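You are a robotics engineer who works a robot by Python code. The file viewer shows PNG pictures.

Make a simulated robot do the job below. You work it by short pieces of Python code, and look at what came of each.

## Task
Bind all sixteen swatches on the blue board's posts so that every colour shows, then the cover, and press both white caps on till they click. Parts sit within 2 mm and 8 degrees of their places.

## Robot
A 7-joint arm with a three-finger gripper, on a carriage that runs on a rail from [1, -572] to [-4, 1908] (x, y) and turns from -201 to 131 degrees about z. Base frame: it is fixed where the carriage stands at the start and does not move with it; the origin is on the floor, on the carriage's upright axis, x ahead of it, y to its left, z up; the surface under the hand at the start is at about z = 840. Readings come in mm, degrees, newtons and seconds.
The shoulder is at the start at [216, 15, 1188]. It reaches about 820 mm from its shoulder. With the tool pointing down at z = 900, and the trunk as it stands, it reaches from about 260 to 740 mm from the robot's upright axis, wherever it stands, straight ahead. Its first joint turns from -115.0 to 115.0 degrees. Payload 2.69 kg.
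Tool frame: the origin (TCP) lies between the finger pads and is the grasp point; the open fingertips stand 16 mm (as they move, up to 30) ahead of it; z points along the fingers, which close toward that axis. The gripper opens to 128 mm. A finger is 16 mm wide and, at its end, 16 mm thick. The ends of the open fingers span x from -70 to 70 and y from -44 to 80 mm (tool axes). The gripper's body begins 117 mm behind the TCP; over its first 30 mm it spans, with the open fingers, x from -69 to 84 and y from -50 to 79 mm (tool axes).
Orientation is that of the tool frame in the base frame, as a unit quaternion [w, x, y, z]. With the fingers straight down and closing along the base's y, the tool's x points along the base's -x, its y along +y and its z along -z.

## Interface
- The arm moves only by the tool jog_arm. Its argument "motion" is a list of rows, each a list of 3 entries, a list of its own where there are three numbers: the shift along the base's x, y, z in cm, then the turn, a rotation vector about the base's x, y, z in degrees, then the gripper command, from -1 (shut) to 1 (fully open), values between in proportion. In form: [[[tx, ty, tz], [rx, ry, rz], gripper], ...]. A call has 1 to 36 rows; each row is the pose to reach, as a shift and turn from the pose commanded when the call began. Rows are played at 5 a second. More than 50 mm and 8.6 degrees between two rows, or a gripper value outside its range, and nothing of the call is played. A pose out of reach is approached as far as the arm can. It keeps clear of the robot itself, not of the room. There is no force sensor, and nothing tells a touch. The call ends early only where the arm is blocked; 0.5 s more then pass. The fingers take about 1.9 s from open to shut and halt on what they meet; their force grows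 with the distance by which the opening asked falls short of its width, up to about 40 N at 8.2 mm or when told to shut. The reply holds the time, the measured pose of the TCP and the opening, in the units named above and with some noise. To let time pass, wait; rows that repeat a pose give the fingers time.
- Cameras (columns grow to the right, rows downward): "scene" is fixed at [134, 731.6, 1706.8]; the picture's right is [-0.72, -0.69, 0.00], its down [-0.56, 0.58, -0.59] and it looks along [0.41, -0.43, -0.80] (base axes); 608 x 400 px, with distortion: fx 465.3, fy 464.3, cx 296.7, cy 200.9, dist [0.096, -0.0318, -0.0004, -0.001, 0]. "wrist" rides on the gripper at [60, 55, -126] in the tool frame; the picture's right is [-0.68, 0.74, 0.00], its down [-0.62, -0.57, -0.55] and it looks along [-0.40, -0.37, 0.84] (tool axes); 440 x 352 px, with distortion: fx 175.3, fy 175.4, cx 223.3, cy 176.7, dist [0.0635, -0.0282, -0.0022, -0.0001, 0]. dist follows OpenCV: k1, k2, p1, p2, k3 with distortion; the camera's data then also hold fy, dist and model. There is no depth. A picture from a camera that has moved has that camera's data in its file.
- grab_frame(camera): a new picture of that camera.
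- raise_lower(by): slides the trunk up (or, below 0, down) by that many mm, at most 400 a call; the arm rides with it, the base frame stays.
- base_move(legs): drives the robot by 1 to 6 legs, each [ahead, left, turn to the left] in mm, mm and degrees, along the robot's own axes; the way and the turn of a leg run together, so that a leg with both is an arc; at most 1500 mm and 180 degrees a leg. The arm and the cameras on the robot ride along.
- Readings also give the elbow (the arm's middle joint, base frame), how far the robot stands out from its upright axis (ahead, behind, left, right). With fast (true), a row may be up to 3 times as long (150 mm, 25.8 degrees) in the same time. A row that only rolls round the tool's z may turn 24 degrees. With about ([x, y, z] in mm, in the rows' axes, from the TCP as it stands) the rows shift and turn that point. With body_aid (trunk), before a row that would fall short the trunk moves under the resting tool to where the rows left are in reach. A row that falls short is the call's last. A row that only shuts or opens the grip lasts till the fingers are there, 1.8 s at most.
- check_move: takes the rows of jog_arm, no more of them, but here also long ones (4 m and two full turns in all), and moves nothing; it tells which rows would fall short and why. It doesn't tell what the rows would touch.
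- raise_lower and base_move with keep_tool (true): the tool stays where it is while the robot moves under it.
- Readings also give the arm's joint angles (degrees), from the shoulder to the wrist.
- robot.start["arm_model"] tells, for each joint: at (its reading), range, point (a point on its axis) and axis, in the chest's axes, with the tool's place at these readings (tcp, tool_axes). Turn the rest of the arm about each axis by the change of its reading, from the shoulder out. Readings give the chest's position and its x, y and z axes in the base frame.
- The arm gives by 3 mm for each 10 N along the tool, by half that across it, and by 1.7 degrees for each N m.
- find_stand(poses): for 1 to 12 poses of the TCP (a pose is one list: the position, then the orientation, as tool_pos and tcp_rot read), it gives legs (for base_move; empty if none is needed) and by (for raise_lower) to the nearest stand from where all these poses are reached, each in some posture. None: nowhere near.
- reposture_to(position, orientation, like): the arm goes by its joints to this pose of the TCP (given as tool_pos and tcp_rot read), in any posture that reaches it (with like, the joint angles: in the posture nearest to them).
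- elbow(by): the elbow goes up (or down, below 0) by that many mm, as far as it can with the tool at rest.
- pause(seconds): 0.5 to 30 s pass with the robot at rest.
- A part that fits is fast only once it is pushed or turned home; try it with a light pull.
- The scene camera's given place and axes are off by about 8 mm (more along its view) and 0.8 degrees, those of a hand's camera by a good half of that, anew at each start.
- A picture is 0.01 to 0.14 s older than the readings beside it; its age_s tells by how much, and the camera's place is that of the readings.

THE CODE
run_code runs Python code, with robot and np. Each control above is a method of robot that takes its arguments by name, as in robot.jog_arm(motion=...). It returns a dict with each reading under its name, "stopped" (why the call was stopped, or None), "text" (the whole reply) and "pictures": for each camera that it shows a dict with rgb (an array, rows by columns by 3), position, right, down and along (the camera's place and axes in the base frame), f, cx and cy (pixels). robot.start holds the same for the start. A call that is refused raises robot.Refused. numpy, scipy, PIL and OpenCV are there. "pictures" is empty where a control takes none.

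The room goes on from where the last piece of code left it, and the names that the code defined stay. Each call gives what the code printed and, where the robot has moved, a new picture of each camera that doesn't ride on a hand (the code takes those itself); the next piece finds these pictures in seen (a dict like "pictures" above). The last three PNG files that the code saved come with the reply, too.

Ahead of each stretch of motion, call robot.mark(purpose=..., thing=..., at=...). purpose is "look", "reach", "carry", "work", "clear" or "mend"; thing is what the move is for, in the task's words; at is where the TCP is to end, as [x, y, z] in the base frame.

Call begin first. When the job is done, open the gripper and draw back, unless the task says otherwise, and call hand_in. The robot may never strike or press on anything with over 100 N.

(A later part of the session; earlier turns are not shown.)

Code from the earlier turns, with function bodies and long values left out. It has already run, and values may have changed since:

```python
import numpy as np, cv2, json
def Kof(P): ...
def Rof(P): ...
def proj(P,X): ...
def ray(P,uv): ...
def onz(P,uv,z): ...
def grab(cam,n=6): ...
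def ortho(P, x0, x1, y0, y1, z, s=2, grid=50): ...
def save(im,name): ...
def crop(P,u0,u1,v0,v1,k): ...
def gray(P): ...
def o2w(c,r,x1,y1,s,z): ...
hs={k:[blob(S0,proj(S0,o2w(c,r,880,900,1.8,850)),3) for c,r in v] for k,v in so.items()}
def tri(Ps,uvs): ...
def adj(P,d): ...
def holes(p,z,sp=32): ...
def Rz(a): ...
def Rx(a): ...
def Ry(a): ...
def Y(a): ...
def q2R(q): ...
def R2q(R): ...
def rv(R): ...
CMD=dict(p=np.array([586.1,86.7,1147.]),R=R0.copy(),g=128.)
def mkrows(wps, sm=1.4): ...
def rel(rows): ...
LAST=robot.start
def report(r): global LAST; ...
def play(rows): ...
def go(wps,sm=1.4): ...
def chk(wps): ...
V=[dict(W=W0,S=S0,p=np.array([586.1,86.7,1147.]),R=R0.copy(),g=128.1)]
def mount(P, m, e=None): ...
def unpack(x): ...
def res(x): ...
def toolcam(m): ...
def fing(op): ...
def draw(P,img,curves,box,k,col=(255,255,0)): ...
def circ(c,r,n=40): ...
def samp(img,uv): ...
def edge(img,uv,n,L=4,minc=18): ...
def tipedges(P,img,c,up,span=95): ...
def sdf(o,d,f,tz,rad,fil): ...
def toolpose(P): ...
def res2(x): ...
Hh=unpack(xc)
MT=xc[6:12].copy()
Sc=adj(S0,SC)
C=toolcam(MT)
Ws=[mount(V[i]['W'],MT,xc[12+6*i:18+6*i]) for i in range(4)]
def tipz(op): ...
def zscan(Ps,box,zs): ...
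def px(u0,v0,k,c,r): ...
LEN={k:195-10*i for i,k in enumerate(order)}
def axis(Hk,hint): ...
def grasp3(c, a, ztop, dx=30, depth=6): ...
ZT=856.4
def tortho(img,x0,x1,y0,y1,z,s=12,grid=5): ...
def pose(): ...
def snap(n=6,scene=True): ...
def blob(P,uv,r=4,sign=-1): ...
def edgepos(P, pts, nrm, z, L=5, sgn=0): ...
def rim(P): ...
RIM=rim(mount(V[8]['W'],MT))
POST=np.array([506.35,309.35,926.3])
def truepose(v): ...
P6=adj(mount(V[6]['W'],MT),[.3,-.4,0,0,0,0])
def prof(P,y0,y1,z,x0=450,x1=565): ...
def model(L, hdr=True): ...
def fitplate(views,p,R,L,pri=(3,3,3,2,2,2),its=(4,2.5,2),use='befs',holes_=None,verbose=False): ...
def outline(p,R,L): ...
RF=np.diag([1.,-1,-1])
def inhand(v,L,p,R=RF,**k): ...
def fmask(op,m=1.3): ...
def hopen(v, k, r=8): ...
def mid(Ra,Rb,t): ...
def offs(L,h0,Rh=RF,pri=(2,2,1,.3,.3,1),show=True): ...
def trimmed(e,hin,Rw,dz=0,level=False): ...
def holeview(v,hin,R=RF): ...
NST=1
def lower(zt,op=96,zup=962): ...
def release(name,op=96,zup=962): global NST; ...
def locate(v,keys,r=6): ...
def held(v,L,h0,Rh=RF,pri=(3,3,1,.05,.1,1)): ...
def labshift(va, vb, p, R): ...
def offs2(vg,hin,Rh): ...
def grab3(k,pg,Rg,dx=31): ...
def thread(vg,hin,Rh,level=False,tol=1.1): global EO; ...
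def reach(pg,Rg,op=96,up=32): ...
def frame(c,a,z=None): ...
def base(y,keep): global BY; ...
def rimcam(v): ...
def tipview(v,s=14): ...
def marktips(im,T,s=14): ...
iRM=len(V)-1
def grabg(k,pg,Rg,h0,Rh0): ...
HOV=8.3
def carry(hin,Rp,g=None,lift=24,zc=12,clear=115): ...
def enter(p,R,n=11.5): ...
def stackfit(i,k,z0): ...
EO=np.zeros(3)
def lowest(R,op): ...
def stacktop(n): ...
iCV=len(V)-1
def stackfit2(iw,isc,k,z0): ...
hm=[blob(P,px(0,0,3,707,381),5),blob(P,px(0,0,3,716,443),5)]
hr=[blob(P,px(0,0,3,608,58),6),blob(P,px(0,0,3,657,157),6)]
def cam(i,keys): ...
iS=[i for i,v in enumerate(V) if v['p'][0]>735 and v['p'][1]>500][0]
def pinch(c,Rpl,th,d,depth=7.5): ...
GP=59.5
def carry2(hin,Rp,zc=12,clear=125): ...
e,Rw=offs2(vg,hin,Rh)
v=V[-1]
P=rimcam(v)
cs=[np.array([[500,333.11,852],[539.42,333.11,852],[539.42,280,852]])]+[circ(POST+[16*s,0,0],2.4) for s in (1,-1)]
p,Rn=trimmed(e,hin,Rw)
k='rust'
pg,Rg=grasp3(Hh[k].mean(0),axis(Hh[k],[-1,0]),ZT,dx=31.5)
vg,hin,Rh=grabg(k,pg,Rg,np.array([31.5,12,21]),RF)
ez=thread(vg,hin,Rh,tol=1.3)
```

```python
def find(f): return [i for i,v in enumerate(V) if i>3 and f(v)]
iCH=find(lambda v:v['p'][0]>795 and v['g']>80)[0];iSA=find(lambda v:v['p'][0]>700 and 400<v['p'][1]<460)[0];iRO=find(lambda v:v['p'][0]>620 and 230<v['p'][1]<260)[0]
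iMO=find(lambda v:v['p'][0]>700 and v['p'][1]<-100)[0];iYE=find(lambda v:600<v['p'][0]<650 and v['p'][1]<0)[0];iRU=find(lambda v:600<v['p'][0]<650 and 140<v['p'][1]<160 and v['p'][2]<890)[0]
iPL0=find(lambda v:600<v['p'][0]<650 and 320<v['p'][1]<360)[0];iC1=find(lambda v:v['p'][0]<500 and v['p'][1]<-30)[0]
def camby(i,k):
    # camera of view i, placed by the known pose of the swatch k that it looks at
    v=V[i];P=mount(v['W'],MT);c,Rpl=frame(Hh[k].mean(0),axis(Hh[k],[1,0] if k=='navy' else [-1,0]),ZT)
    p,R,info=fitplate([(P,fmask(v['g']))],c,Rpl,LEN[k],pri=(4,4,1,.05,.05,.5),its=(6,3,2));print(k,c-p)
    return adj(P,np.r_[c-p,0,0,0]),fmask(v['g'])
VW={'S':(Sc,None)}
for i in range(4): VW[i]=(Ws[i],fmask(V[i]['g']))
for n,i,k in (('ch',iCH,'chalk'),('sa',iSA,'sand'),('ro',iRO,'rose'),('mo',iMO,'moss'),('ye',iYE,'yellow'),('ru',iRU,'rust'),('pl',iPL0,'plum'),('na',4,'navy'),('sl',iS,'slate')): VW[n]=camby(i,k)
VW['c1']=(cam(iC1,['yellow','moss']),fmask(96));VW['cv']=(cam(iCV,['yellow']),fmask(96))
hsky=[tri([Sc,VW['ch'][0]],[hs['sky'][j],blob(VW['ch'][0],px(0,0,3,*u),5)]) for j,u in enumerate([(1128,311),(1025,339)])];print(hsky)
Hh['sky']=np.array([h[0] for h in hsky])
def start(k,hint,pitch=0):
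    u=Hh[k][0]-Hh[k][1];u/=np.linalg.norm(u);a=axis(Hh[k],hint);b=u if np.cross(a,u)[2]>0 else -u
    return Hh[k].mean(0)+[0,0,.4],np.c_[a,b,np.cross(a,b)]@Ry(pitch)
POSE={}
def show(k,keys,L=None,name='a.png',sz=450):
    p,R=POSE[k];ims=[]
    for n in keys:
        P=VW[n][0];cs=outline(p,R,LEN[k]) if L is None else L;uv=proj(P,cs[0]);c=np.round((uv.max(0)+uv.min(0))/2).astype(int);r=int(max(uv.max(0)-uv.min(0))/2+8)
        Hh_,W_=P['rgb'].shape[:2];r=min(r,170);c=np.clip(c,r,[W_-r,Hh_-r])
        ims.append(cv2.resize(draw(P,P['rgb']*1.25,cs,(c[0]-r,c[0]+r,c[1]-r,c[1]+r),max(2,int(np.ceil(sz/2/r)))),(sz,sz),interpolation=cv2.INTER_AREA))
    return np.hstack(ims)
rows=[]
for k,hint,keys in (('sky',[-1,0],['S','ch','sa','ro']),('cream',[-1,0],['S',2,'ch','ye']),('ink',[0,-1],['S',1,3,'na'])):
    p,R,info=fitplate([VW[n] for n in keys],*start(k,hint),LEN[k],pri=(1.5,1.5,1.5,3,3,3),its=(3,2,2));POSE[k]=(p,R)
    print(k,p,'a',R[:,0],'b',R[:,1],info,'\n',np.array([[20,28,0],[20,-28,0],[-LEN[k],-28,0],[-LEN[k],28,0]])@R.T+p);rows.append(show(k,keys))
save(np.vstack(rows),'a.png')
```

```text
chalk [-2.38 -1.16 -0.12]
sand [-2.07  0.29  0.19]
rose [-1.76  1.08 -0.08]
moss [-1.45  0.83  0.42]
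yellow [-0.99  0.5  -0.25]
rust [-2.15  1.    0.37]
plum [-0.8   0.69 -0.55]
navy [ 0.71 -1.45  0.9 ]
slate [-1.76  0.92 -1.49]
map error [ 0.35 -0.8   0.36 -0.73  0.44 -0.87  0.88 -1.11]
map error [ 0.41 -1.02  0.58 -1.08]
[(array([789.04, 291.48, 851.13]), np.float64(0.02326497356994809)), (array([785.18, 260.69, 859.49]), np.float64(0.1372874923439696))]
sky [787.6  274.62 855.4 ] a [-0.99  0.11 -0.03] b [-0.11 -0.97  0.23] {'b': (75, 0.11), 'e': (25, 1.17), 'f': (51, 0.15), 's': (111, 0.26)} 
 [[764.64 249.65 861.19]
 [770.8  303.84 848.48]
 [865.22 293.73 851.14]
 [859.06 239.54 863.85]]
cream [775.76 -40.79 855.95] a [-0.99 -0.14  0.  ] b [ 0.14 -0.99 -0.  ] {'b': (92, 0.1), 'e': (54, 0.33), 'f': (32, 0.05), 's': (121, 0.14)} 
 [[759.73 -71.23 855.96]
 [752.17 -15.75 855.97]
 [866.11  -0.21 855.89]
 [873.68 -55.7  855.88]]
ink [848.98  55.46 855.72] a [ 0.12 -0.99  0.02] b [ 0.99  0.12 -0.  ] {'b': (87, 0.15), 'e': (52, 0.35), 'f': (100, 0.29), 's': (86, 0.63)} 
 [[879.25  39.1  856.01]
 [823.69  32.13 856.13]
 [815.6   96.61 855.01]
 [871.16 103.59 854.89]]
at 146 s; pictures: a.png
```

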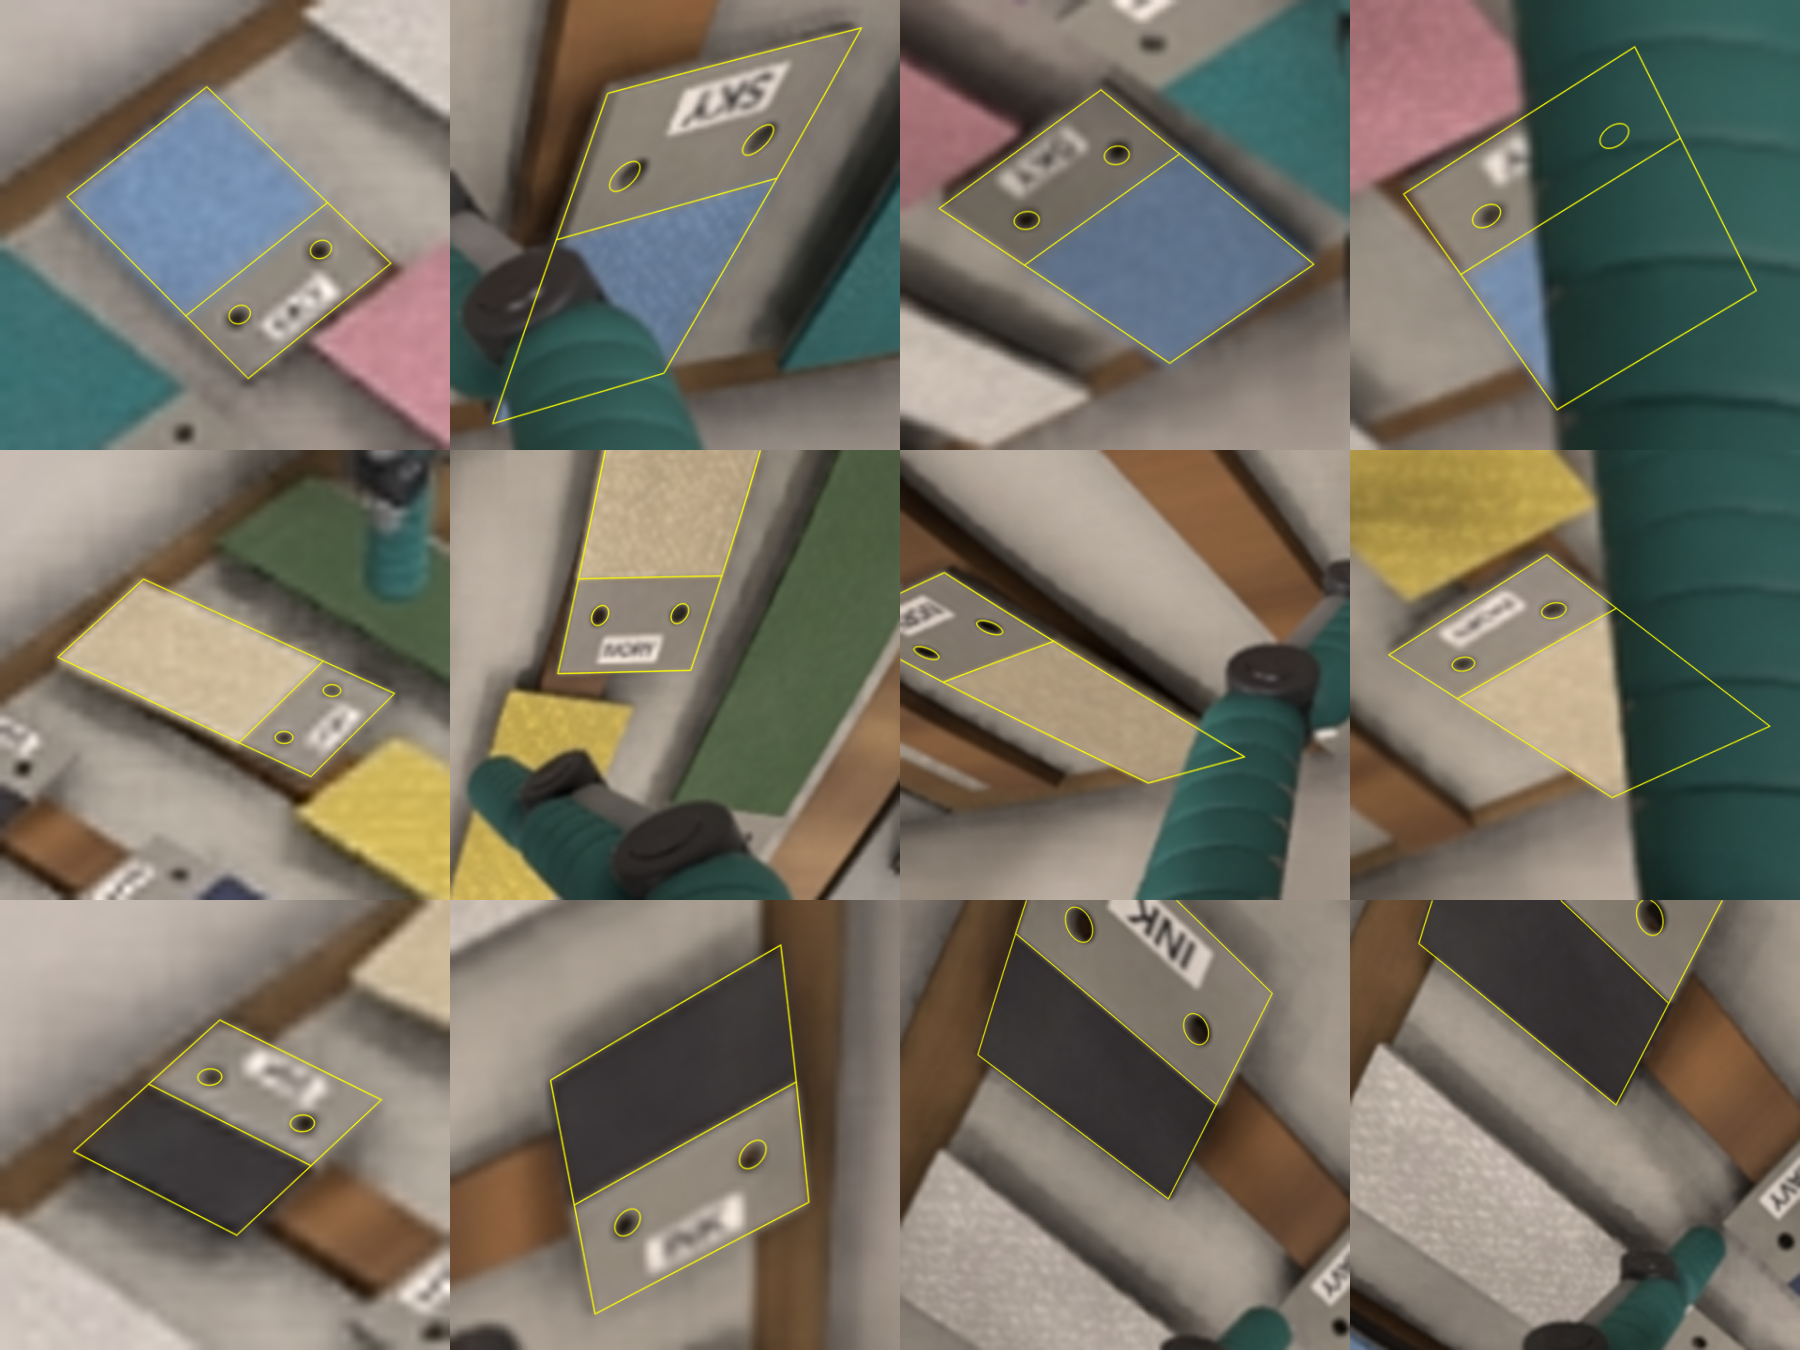

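```python
def wallim(P,xw,y0,y1,z0,z1,s=1):
    X=np.stack(np.broadcast_arrays(xw,np.arange(y1,y0,-1/s)[None,:],np.arange(z1,z0,-1/s)[:,None]),-1).astype(float);uv=proj(P,X)
    return samp(P['rgb'],uv).mean(2).astype(np.float32),uv
def wallscan(a,b,box):
    out=[]
    for xw in np.arange(880,980,4.):
        I=[];ok=True
        for n in (a,b):
            im,uv=wallim(VW[n][0],xw,*box);Hh_,W_=VW[n][0]['rgb'].shape[:2]
            m=(uv[...,0]>2)&(uv[...,0]<W_-3)&(uv[...,1]>2)&(uv[...,1]<Hh_-3)
            if VW[n][1] is not None: m&=cv2.dilate(VW[n][1],np.ones((9,9)))[np.clip(uv[...,1],0,Hh_-1).astype(int),np.clip(uv[...,0],0,W_-1).astype(int)]==0
            mf=m.astype(np.float32);bl=lambda s:cv2.GaussianBlur(im*mf,(0,0),s)/(cv2.GaussianBlur(mf,(0,0),s)+1e-6)
            I.append(bl(3)-bl(12));ok=ok&m
        ok=cv2.erode(ok.astype(np.uint8),np.ones((9,9)))>0
        out.append(np.corrcoef(I[0][ok],I[1][ok])[0,1] if ok.sum()>500 else 0)
    i=int(np.argmax(out));return 880+4*i,round(out[i],2),int(ok.sum())
for a,b,box in (('S',0,(-150,300,900,1100)),('S','ch',(0,330,890,1050)),('S','sa',(250,600,890,1100)),('S','sl',(350,700,890,1100)),('sa','sl',(300,700,890,1100)),('S','ro',(50,400,890,1100)),('ro','ru',(0,400,890,1100))):
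    print(a,b,wallscan(a,b,box))
rows=[]
for n in ('S','ch',1,'na'):
    rows.append(ortho(VW[n][0],860,930,-40,260,838,3,10))
save(np.clip(np.vstack(rows)*1.4,0,255),'b.png')
Hh['mint']=np.array([tri([Sc,mount(V[iRM]['W'],MT)],[hs['mint'][i],hm[i]])[0] for i in (0,1)]);Hh['red']=onz(Sc,hs['red'],841.3)
Prm=mount(V[iRM]['W'],MT);Hh['mint']=onz(Sc,hs['mint'],841.5)
e=np.r_[onz(Prm,hm,841.5)-Hh['mint'],onz(Prm,hr,841.3)-Hh['red']];print(e);VW['rm']=(adj(Prm,np.r_[-e.mean(0),0,0,0]),fmask(96))
VW[6]=(P6,fmask(80))
rows=[]
for k,hint,keys in (('brown',[0,-1],['S',0,1,6]),('red',[1,0],['S','rm',3,'S']),('mint',[-1,0],['S','rm',6,2])):
    p,R,info=fitplate([VW[n] for n in keys],*start(k,hint),LEN[k],pri=(1.5,1.5,1.5,3,3,3),its=(3,2,2));POSE[k]=(p,R)
    print(k,p,'a',R[:,0],'b',R[:,1],info,'\n',np.array([[20,28,0],[20,-28,0],[-LEN[k],-28,0],[-LEN[k],28,0]])@R.T+p);rows.append(show(k,keys))
save(np.vstack(rows),'a.png')
```

```text
S 0 (880, np.float64(0.3), 21969)
S ch (880, np.float64(0.33), 12878)
S sa (936, np.float64(0.41), 49)
S sl (956, np.float64(0.7), 1098)
sa sl (880, np.float64(0.67), 0)
S ro (880, 0, 0)
ro ru (880, 0, 0)
[[ 0.41 -0.73  0.  ]
 [ 0.45 -0.9   0.  ]
 [ 0.83 -1.    0.  ]
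 [ 0.31 -0.86  0.  ]]
brown [ 566.16 -144.43  853.73] a [-0.2  -0.98 -0.08] b [ 0.91 -0.22  0.35] {'b': (97, 0.14), 'e': (61, 0.17), 'f': (24, 1.67), 's': (150, 0.28)} 
 [[ 587.64 -170.    862.02]
 [ 536.62 -157.92  842.35]
 [ 553.74  -74.92  848.92]
 [ 604.76  -87.    868.6 ]]
red [546.14 605.82 841.77] a [ 0.98 -0.18  0.02] b [0.18 0.98 0.01] {'b': (95, 0.09), 'e': (70, 0.14), 'f': (75, 0.14), 's': (171, 0.17)} 
 [[570.94 629.67 842.33]
 [560.66 574.62 841.81]
 [457.46 593.91 840.22]
 [467.74 648.95 840.73]]
mint [494.86 499.01 841.67] a [-0.85  0.52 -0.01] b [-0.52 -0.85 -0.01] {'b': (79, 0.09), 'e': (78, 0.37), 'f': (28, 0.1), 's': (146, 0.26)} 
 [[463.21 485.52 841.36]
 [492.37 533.33 841.7 ]
 [556.39 494.28 842.23]
 [527.24 446.47 841.9 ]]
at 146 s; pictures: b.png, a.png
```

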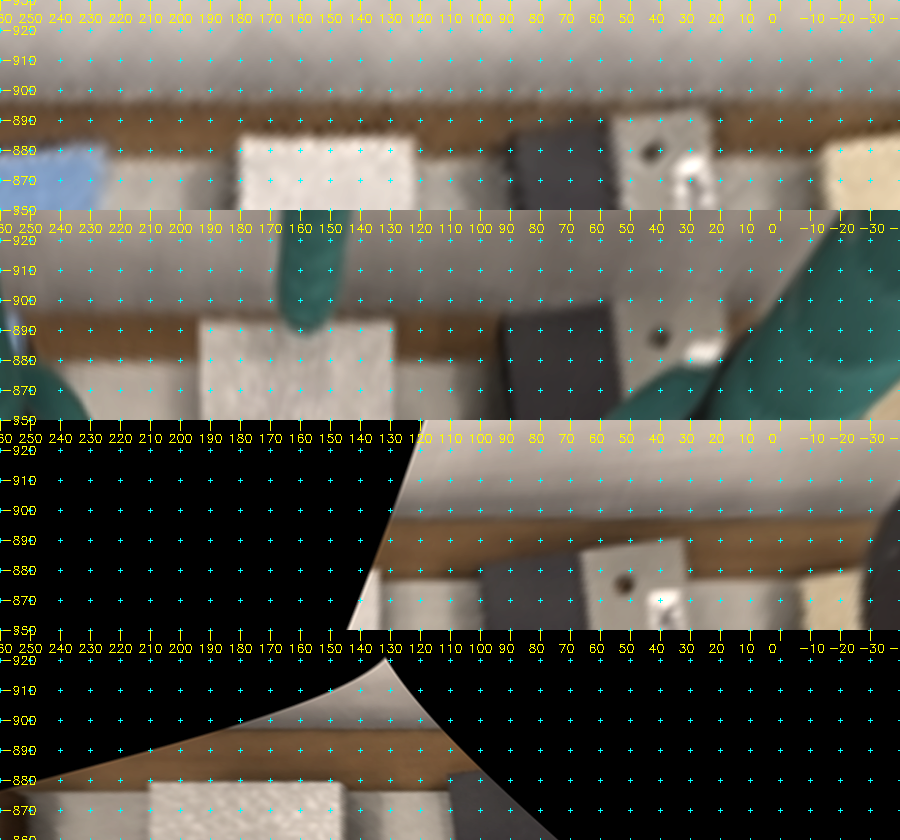

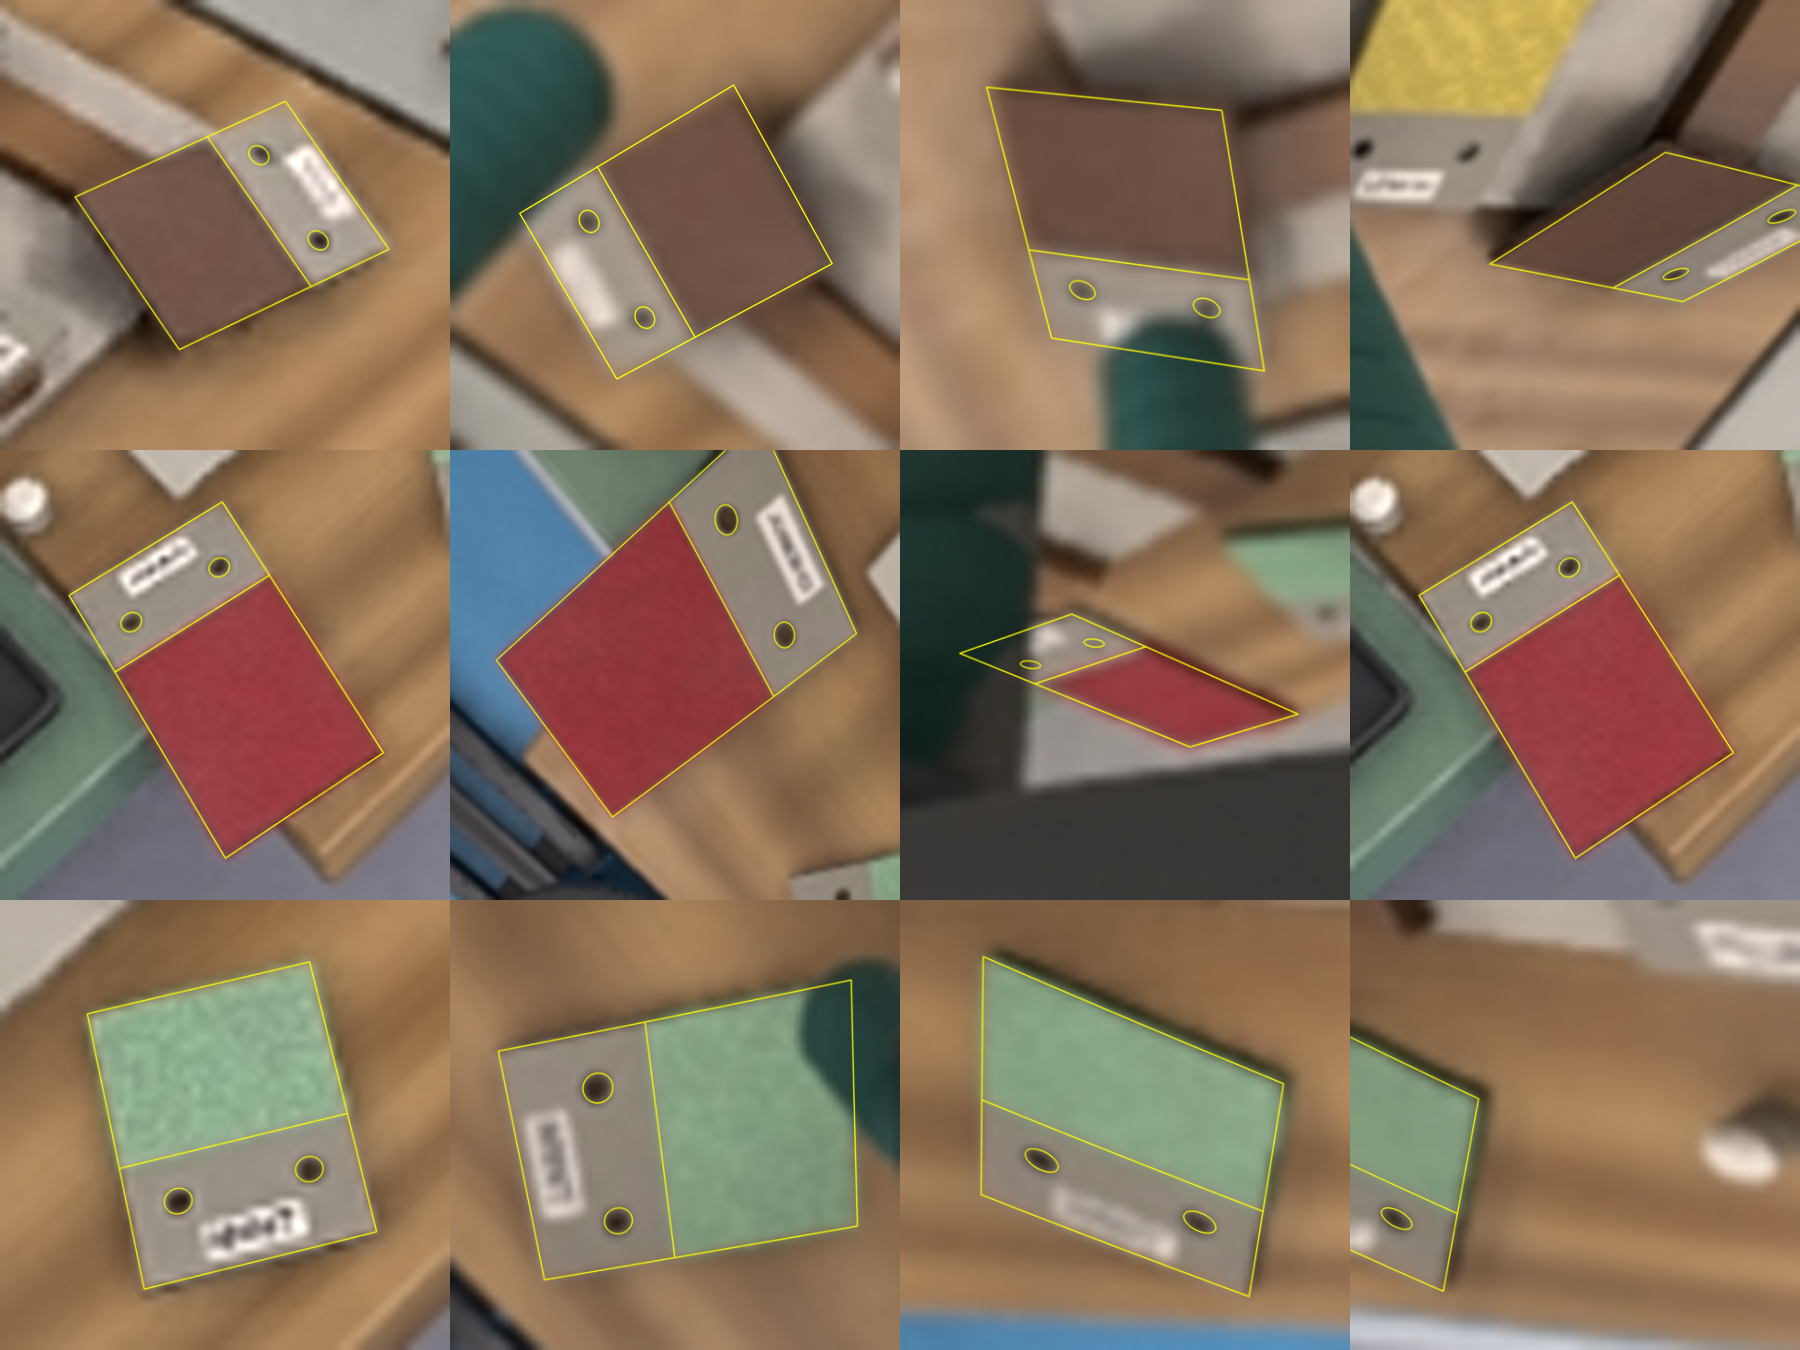

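```python
assert ez<3
lower(stacktop(NST)+1.3-lowest(CMD['R'],80));release('rust swatch')
k='teal';c,Rpl=frame(Hh[k].mean(0),axis(Hh[k],[-1,0]),ZT)
pg,Rg,h0,Rh0=pinch(c,Rpl,23,38,7);print(pg,h0,pg[2]+lowest(Rg,76),pg[2]+lowest(Rg,67),[(pg+Rg@np.r_[f,tipz(76)]).round(1) for f in fing(76)])
Rp=Rz(90)@Rh0.T;tg=POST+[0,0,HOV]-Rp@h0
chk([(pg+[0,0,30],Rg),(pg,Rg),(pg+[0,0,60],Rg),(tg,Rp),(tg-[0,0,40],Rp)])
print('rim in view',proj(C,(np.array([[505,333,852],[534,333,852],[539,329,852],[539,310,852],[506,309,934.6]])-tg)@Rp))
robot.mark(purpose='reach',thing='lagoon swatch',at=pg.round().tolist())
UP=np.array([0,0,15.])
reach(pg+UP,Rg,76,up=22)
v=snap();p,R=held(v,LEN[k],h0-UP@Rg,Rh0,pri=(4,4,2,.2,.3,2));d=Rg@(p-h0);print('to go',d)
save(draw(C,v['W']['rgb'],outline(p,R,LEN[k]),(0,440,0,352),3),'a.png')
```

```text
t 147.4 pos [494.5 277.  909.7] err [ 0.52 -1.3   0.8 ] rot err [ 0.24  0.15 -0.17] grip 79.1 j [-24.6, 12.7, 39.5, 126.7, -4.3, 16.1, 99.2] stopped None
  settled 0 at [493.4  277.39 908.17] err [-0.58 -0.91 -0.73] rot [ 0.1   0.02 -0.3 ]
z lag 0.0
t 148.2 pos [494.7 276.9 909.9] err [ 0.72 -1.4   1.  ] rot err [ 0.24 -0.01 -0.17] grip 96.1 j [-24.6, 12.7, 39.5, 126.7, -4.2, 16.0, 99.2] stopped None
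t 149.3 pos [493.  278.6 962.6] err [-0.98  0.3   0.6 ] rot err [ 0.32  0.07 -0.17] grip 96.1 j [-24.0, 11.7, 29.4, 126.7, -7.1, 27.6, 96.5] stopped None
  settled 0 at [494.16 277.12 961.7 ] err [ 0.18 -1.18 -0.3 ] rot [ 0.12 -0.04 -0.07]
[811.33 350.76 884.08] [48.31 27.89  6.39] 846.2836216826308 846.2962225977873 [array([801.1, 390.6, 849.4]), array([801. , 310.9, 849.4]), array([864.6, 350.7, 876.4])]
every row is in reach
rim in view [[198.59  16.9 ]
 [231.93   6.58]
 [238.5   11.12]
 [241.17  38.15]
 [210.67  99.7 ]]
t 153.4 pos [811.6 351.2 898.1] err [ 0.27  0.44 -0.98] rot err [ 0.06  0.31 -0.22] grip 76.5 j [-14.2, -3.7, 82.6, 28.8, -24.4, 55.3, -20.5] stopped None
  settled 0 at [813.82 350.23 898.43] err [ 2.49 -0.53 -0.65] rot [ 0.09  0.31 -0.14]
held [53.14 30.52 20.32] [-0.13 -0.14  0.58] {'b': (25, 0.07), 'f': (25, 0.17), 's': (63, 0.2)} holes [  0.54  15.97   0.62 -16.19]
to go [  0.38  -0.14 -14.97]
at 153 s; pictures: scene, r.png, a.png
```

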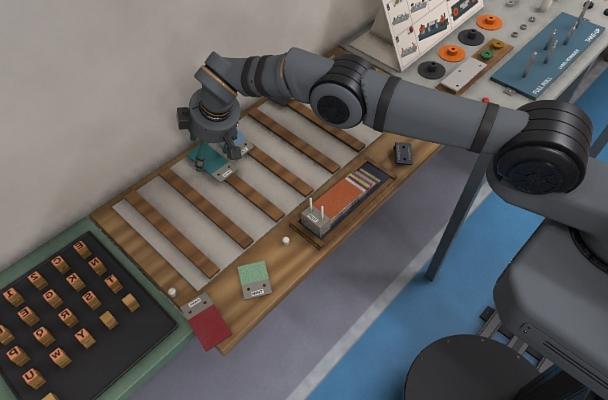

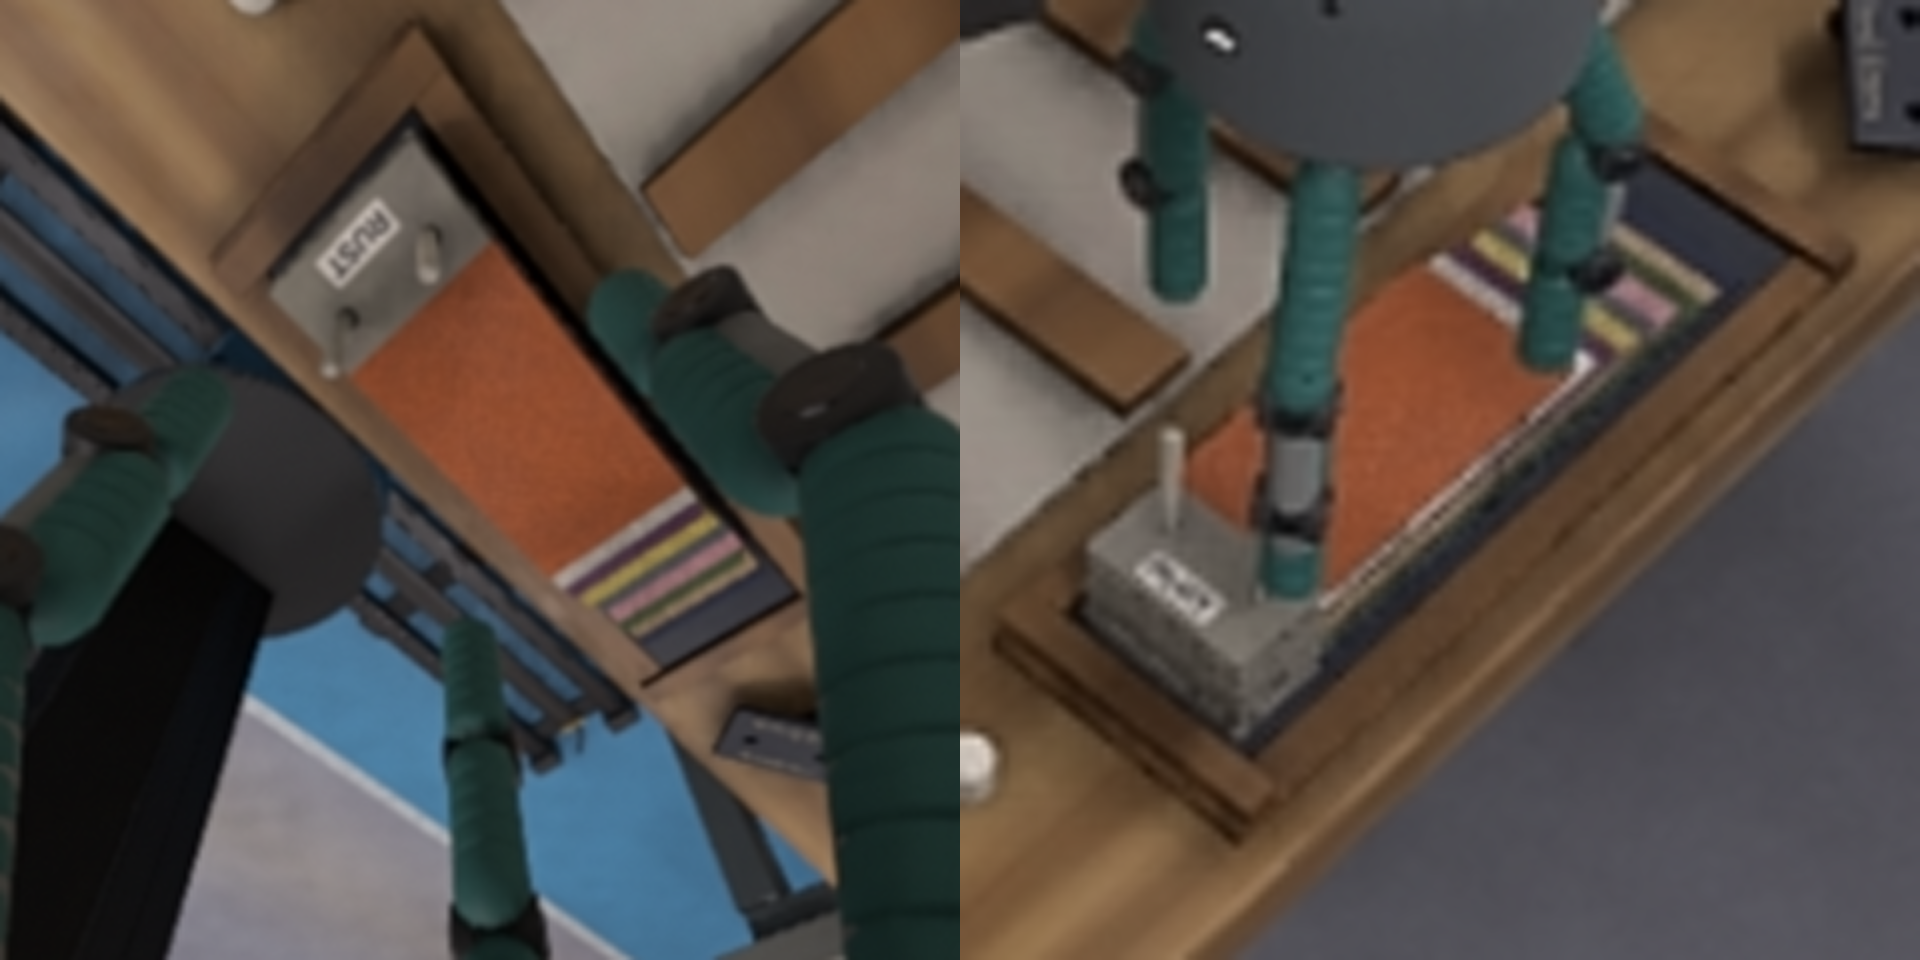

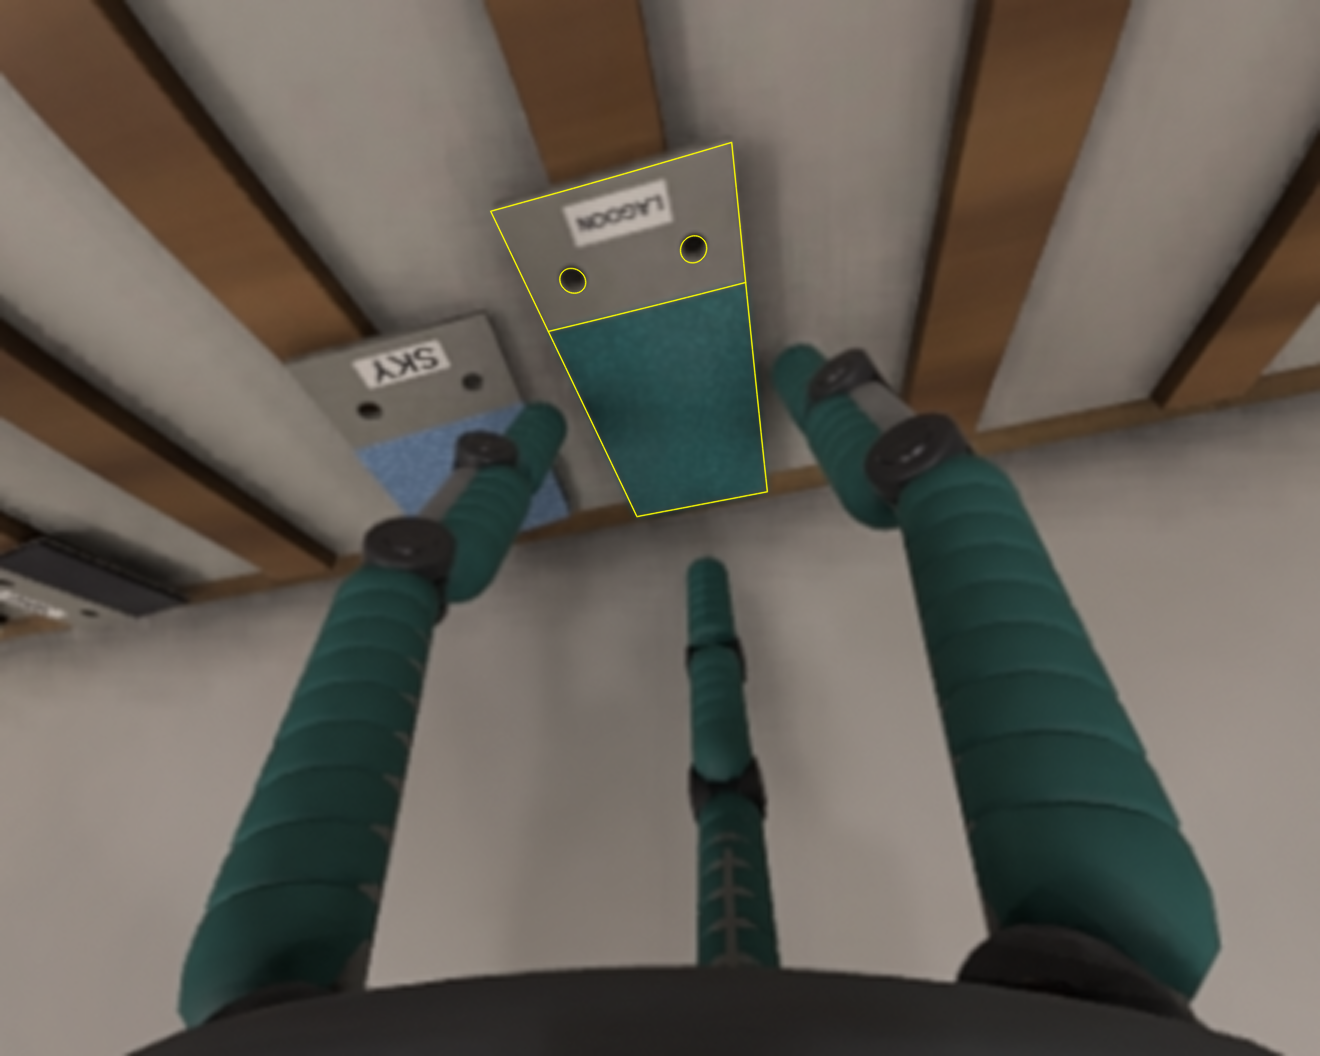

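```python
iTE=len(V)-1
def rim(P):
    xs=np.linspace(505,534,30)
    if proj(P,np.array([534,337,852.]))[1]<4: xs=np.linspace(485,515,30)
    ey=333+edgepos(P,np.c_[xs,np.full(30,333)],[0,1],852,L=4.5,sgn=1)
    ex=539+edgepos(P,np.c_[np.full(30,539),np.linspace(312,329,30)],[1,0],852,sgn=1)
    return np.array([ex,ey])
P=mount(V[8]['W'],MT);print(rim(P)-RIM,333+edgepos(P,np.c_[np.linspace(485,515,30),np.full(30,333)],[0,1],852,sgn=1))
go([(CMD['p']+d+[0,.5,.5],None,76,8)])
play([(CMD['p'],CMD['R'],GP)]);assert 64.5<LAST['grip_width']<69
vg=snap();hin,Rh=held(vg,LEN[k],h0,Rh0,pri=(2,2,1,.2,.3,2))
robot.mark(purpose='carry',thing='lagoon swatch',at=[506,262,922])
AIM=np.array([0,-.35,0])
def carry3(hin,Rp,lift=20,zc=12,clear=125):
    p0=CMD['p'].copy();tg=POST+[0,0,HOV]-Rp@hin+EO;D=np.linalg.norm((tg-p0)[:2]);t=float(np.clip(1-clear/D,.08,.5))
    m=p0+(tg-p0)*t;m[2]=tg[2]+zc+4
    go([(p0+[-2,0,lift],None,None,12),(m,mid(CMD['R'],Rp,t),None,34),(tg+[0,0,zc],Rp,None,32),(tg,Rp,None,7)])
carry3(hin,Rz(90)@Rh.T)
ez=thread(vg,hin,Rh,tol=1.2);print(labshift(vg,V[-1],hin,Rh))
v=V[-2];cs=[np.array([[480,333.11,852],[539.42,333.11,852],[539.42,280,852]])]
save(draw(rimcam(v),v['W']['rgb']*1.3,cs,(140,300,0,130),6),'a.png')
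```

```text
[-0.01 -0.  ] 332.9228034084477
t 154.5 pos [811.6 351.6 884.9] err [-0.11  0.49  0.29] rot err [ 0.08  0.31 -0.33] grip 76.5 j [-15.1, -2.7, 86.1, 24.7, -24.5, 56.0, -21.0] stopped None
t 155.9 pos [812.1 351.3 885.2] err [0.39 0.19 0.59] rot err [ 0.08  0.31 -0.33] grip 66.1 j [-15.2, -2.5, 86.5, 23.8, -24.6, 56.6, -21.4] stopped None
  settled 0 at [813.02 350.94 885.58] err [ 1.31 -0.17  0.97] rot [ 0.13  0.23 -0.21]
held [48.51 27.34  6.42] [-0.22  0.18  0.73] {'b': (25, 0.07), 'f': (23, 0.23), 's': (44, 0.14)} holes [  0.29  16.08   0.5  -16.24]
t 159.5 pos [506.6 259.6 961.9] err [ 0.96 -1.02 -0.21] rot err [ 0.04  0.05 -0.41] grip 66.1 j [-23.7, -2.9, 38.4, 114.4, -43.1, 49.6, 100.1] stopped None
  settled 0 at [506.44 258.3  961.71] err [ 0.8  -2.32 -0.4 ] rot [ 0.12 -0.08 -0.19]
label shift [0.08 0.03] offset [ 0.65 -0.27  8.  ] plate turn [ 0.12 -0.08 -0.19]
t 160.7 pos [505.4 260.2 952.2] err [ 0.24 -0.34  1.59] rot err [ 0.45 -0.07  0.  ] grip 66.1 j [-23.7, -2.9, 39.7, 115.1, -43.4, 47.2, 101.9] stopped None
  settled 0 at [505.24 259.56 951.97] err [ 0.09 -0.98  1.35] rot [ 0.41 -0.2   0.1 ]
z lag 1.5
[9. 9.]
at 161 s; pictures: scene, b.png, a.png
```

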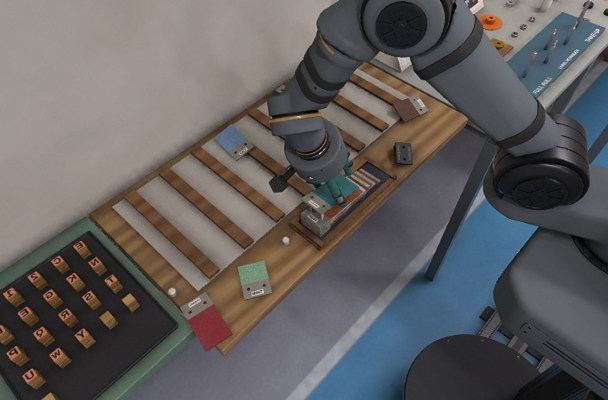

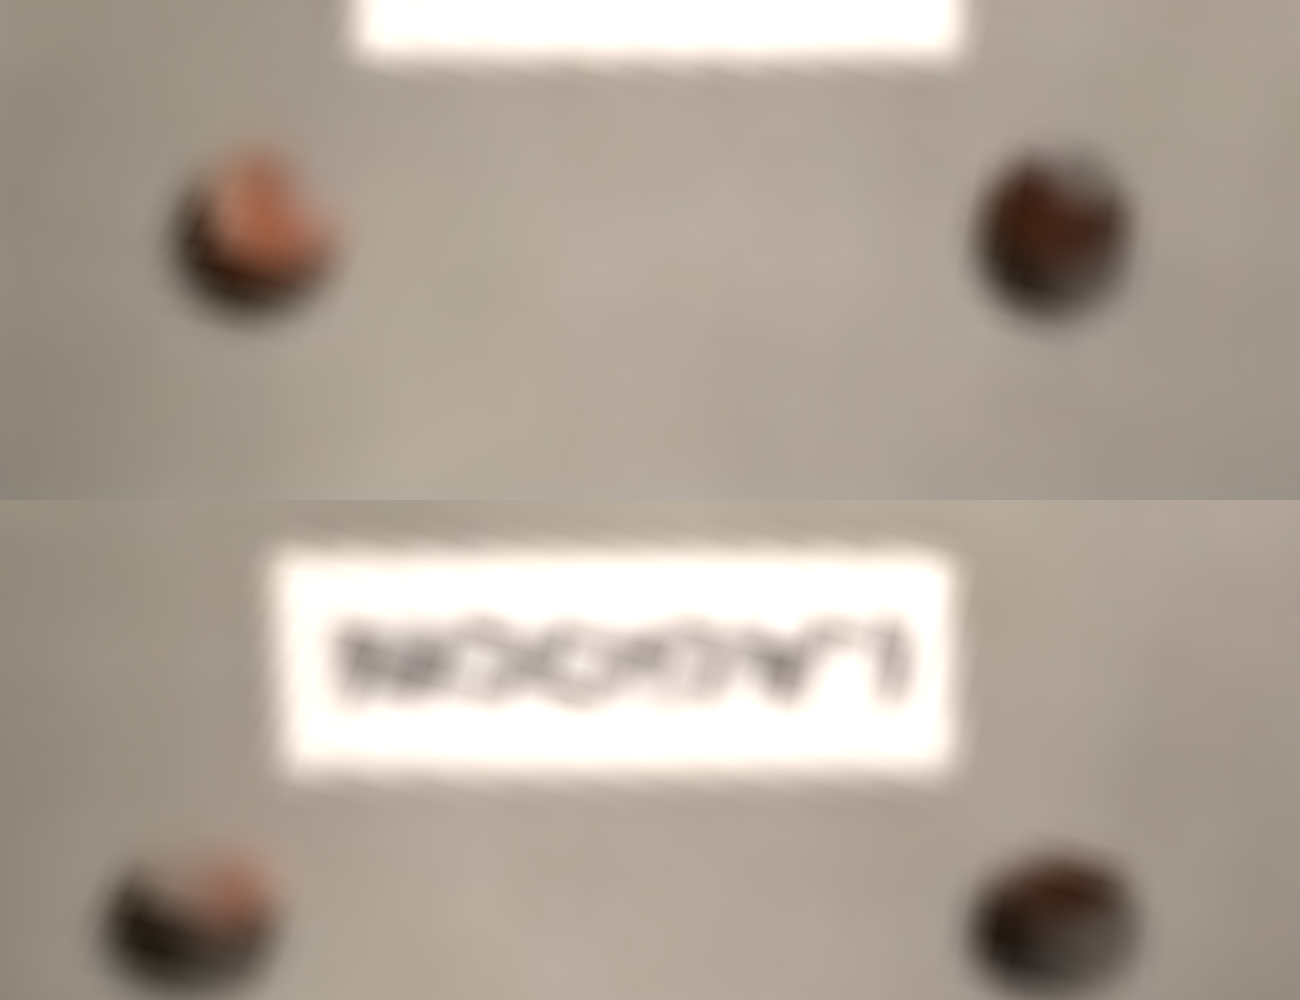

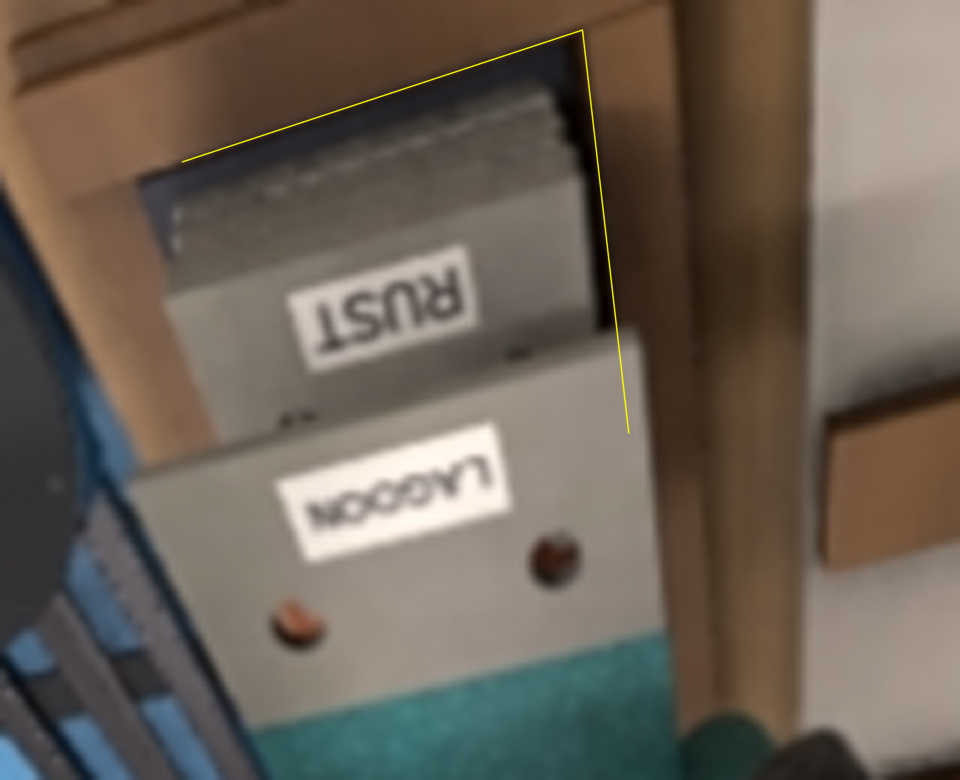

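```python
v=V[-1];piv=hin-38*Rh[:,0]
best=None
for a in (-6,-9,-12,-15):
    R1=Rh@Ry(a);P=dict(C);P['rgb']=v['W']['rgb']
    p,R,info=fitplate([(P,fmask(v['g']))],piv+38*R1[:,0],R1,105,pri=(2,2,2,.5,4,1.5),its=(5,3,2));print(a,p,rv(Rh.T@R),info)
    sc=sum(b for a_,b in info.values())
    if best is None or sc<best[0]: best=(sc,p,R)
_,h2,R2=best
pt,Rt=truepose(v);print('holes',pt+Rt@h2-POST,'turn',rv(Rt@R2@Rz(-90)),'bottom of holes',pt+Rt@(h2-4*R2[:,2])-POST)
save(draw(C,v['W']['rgb']*1.2,outline(h2,R2,105),(120,320,0,200),6),'a.png');save(crop(v['S'],280,380,160,250,11),'s.png')
save(np.vstack([holeview(V[-2],hin,Rh)/1.3,holeview(v,h2,R2)/1.3]),'b.png')
```

```text
-6 [44.89 25.52 -1.95] [ 0.24 -8.65 -0.17] {'b': (25, 0.07), 'f': (21, 0.27), 's': (52, 0.36)}
-9 [44.89 25.52 -1.98] [ 0.23 -8.67 -0.15] {'b': (25, 0.07), 'f': (21, 0.29), 's': (52, 0.35)}
-12 [44.15 25.12 -0.75] [  0.17 -11.96  -0.31] {'b': (25, 0.08), 'f': (25, 1.7), 's': (51, 0.19)}
-15 [45.32 25.16 -6.51] [  0.17 -14.57   0.03] {'b': (25, 0.08), 'f': (25, 0.21), 's': (50, 0.22)}
holes [-1.36  1.74 11.92] turn [14.98  0.01  0.34] bottom of holes [-1.37  2.78  8.06]
at 161 s; pictures: a.png, s.png, b.png
```

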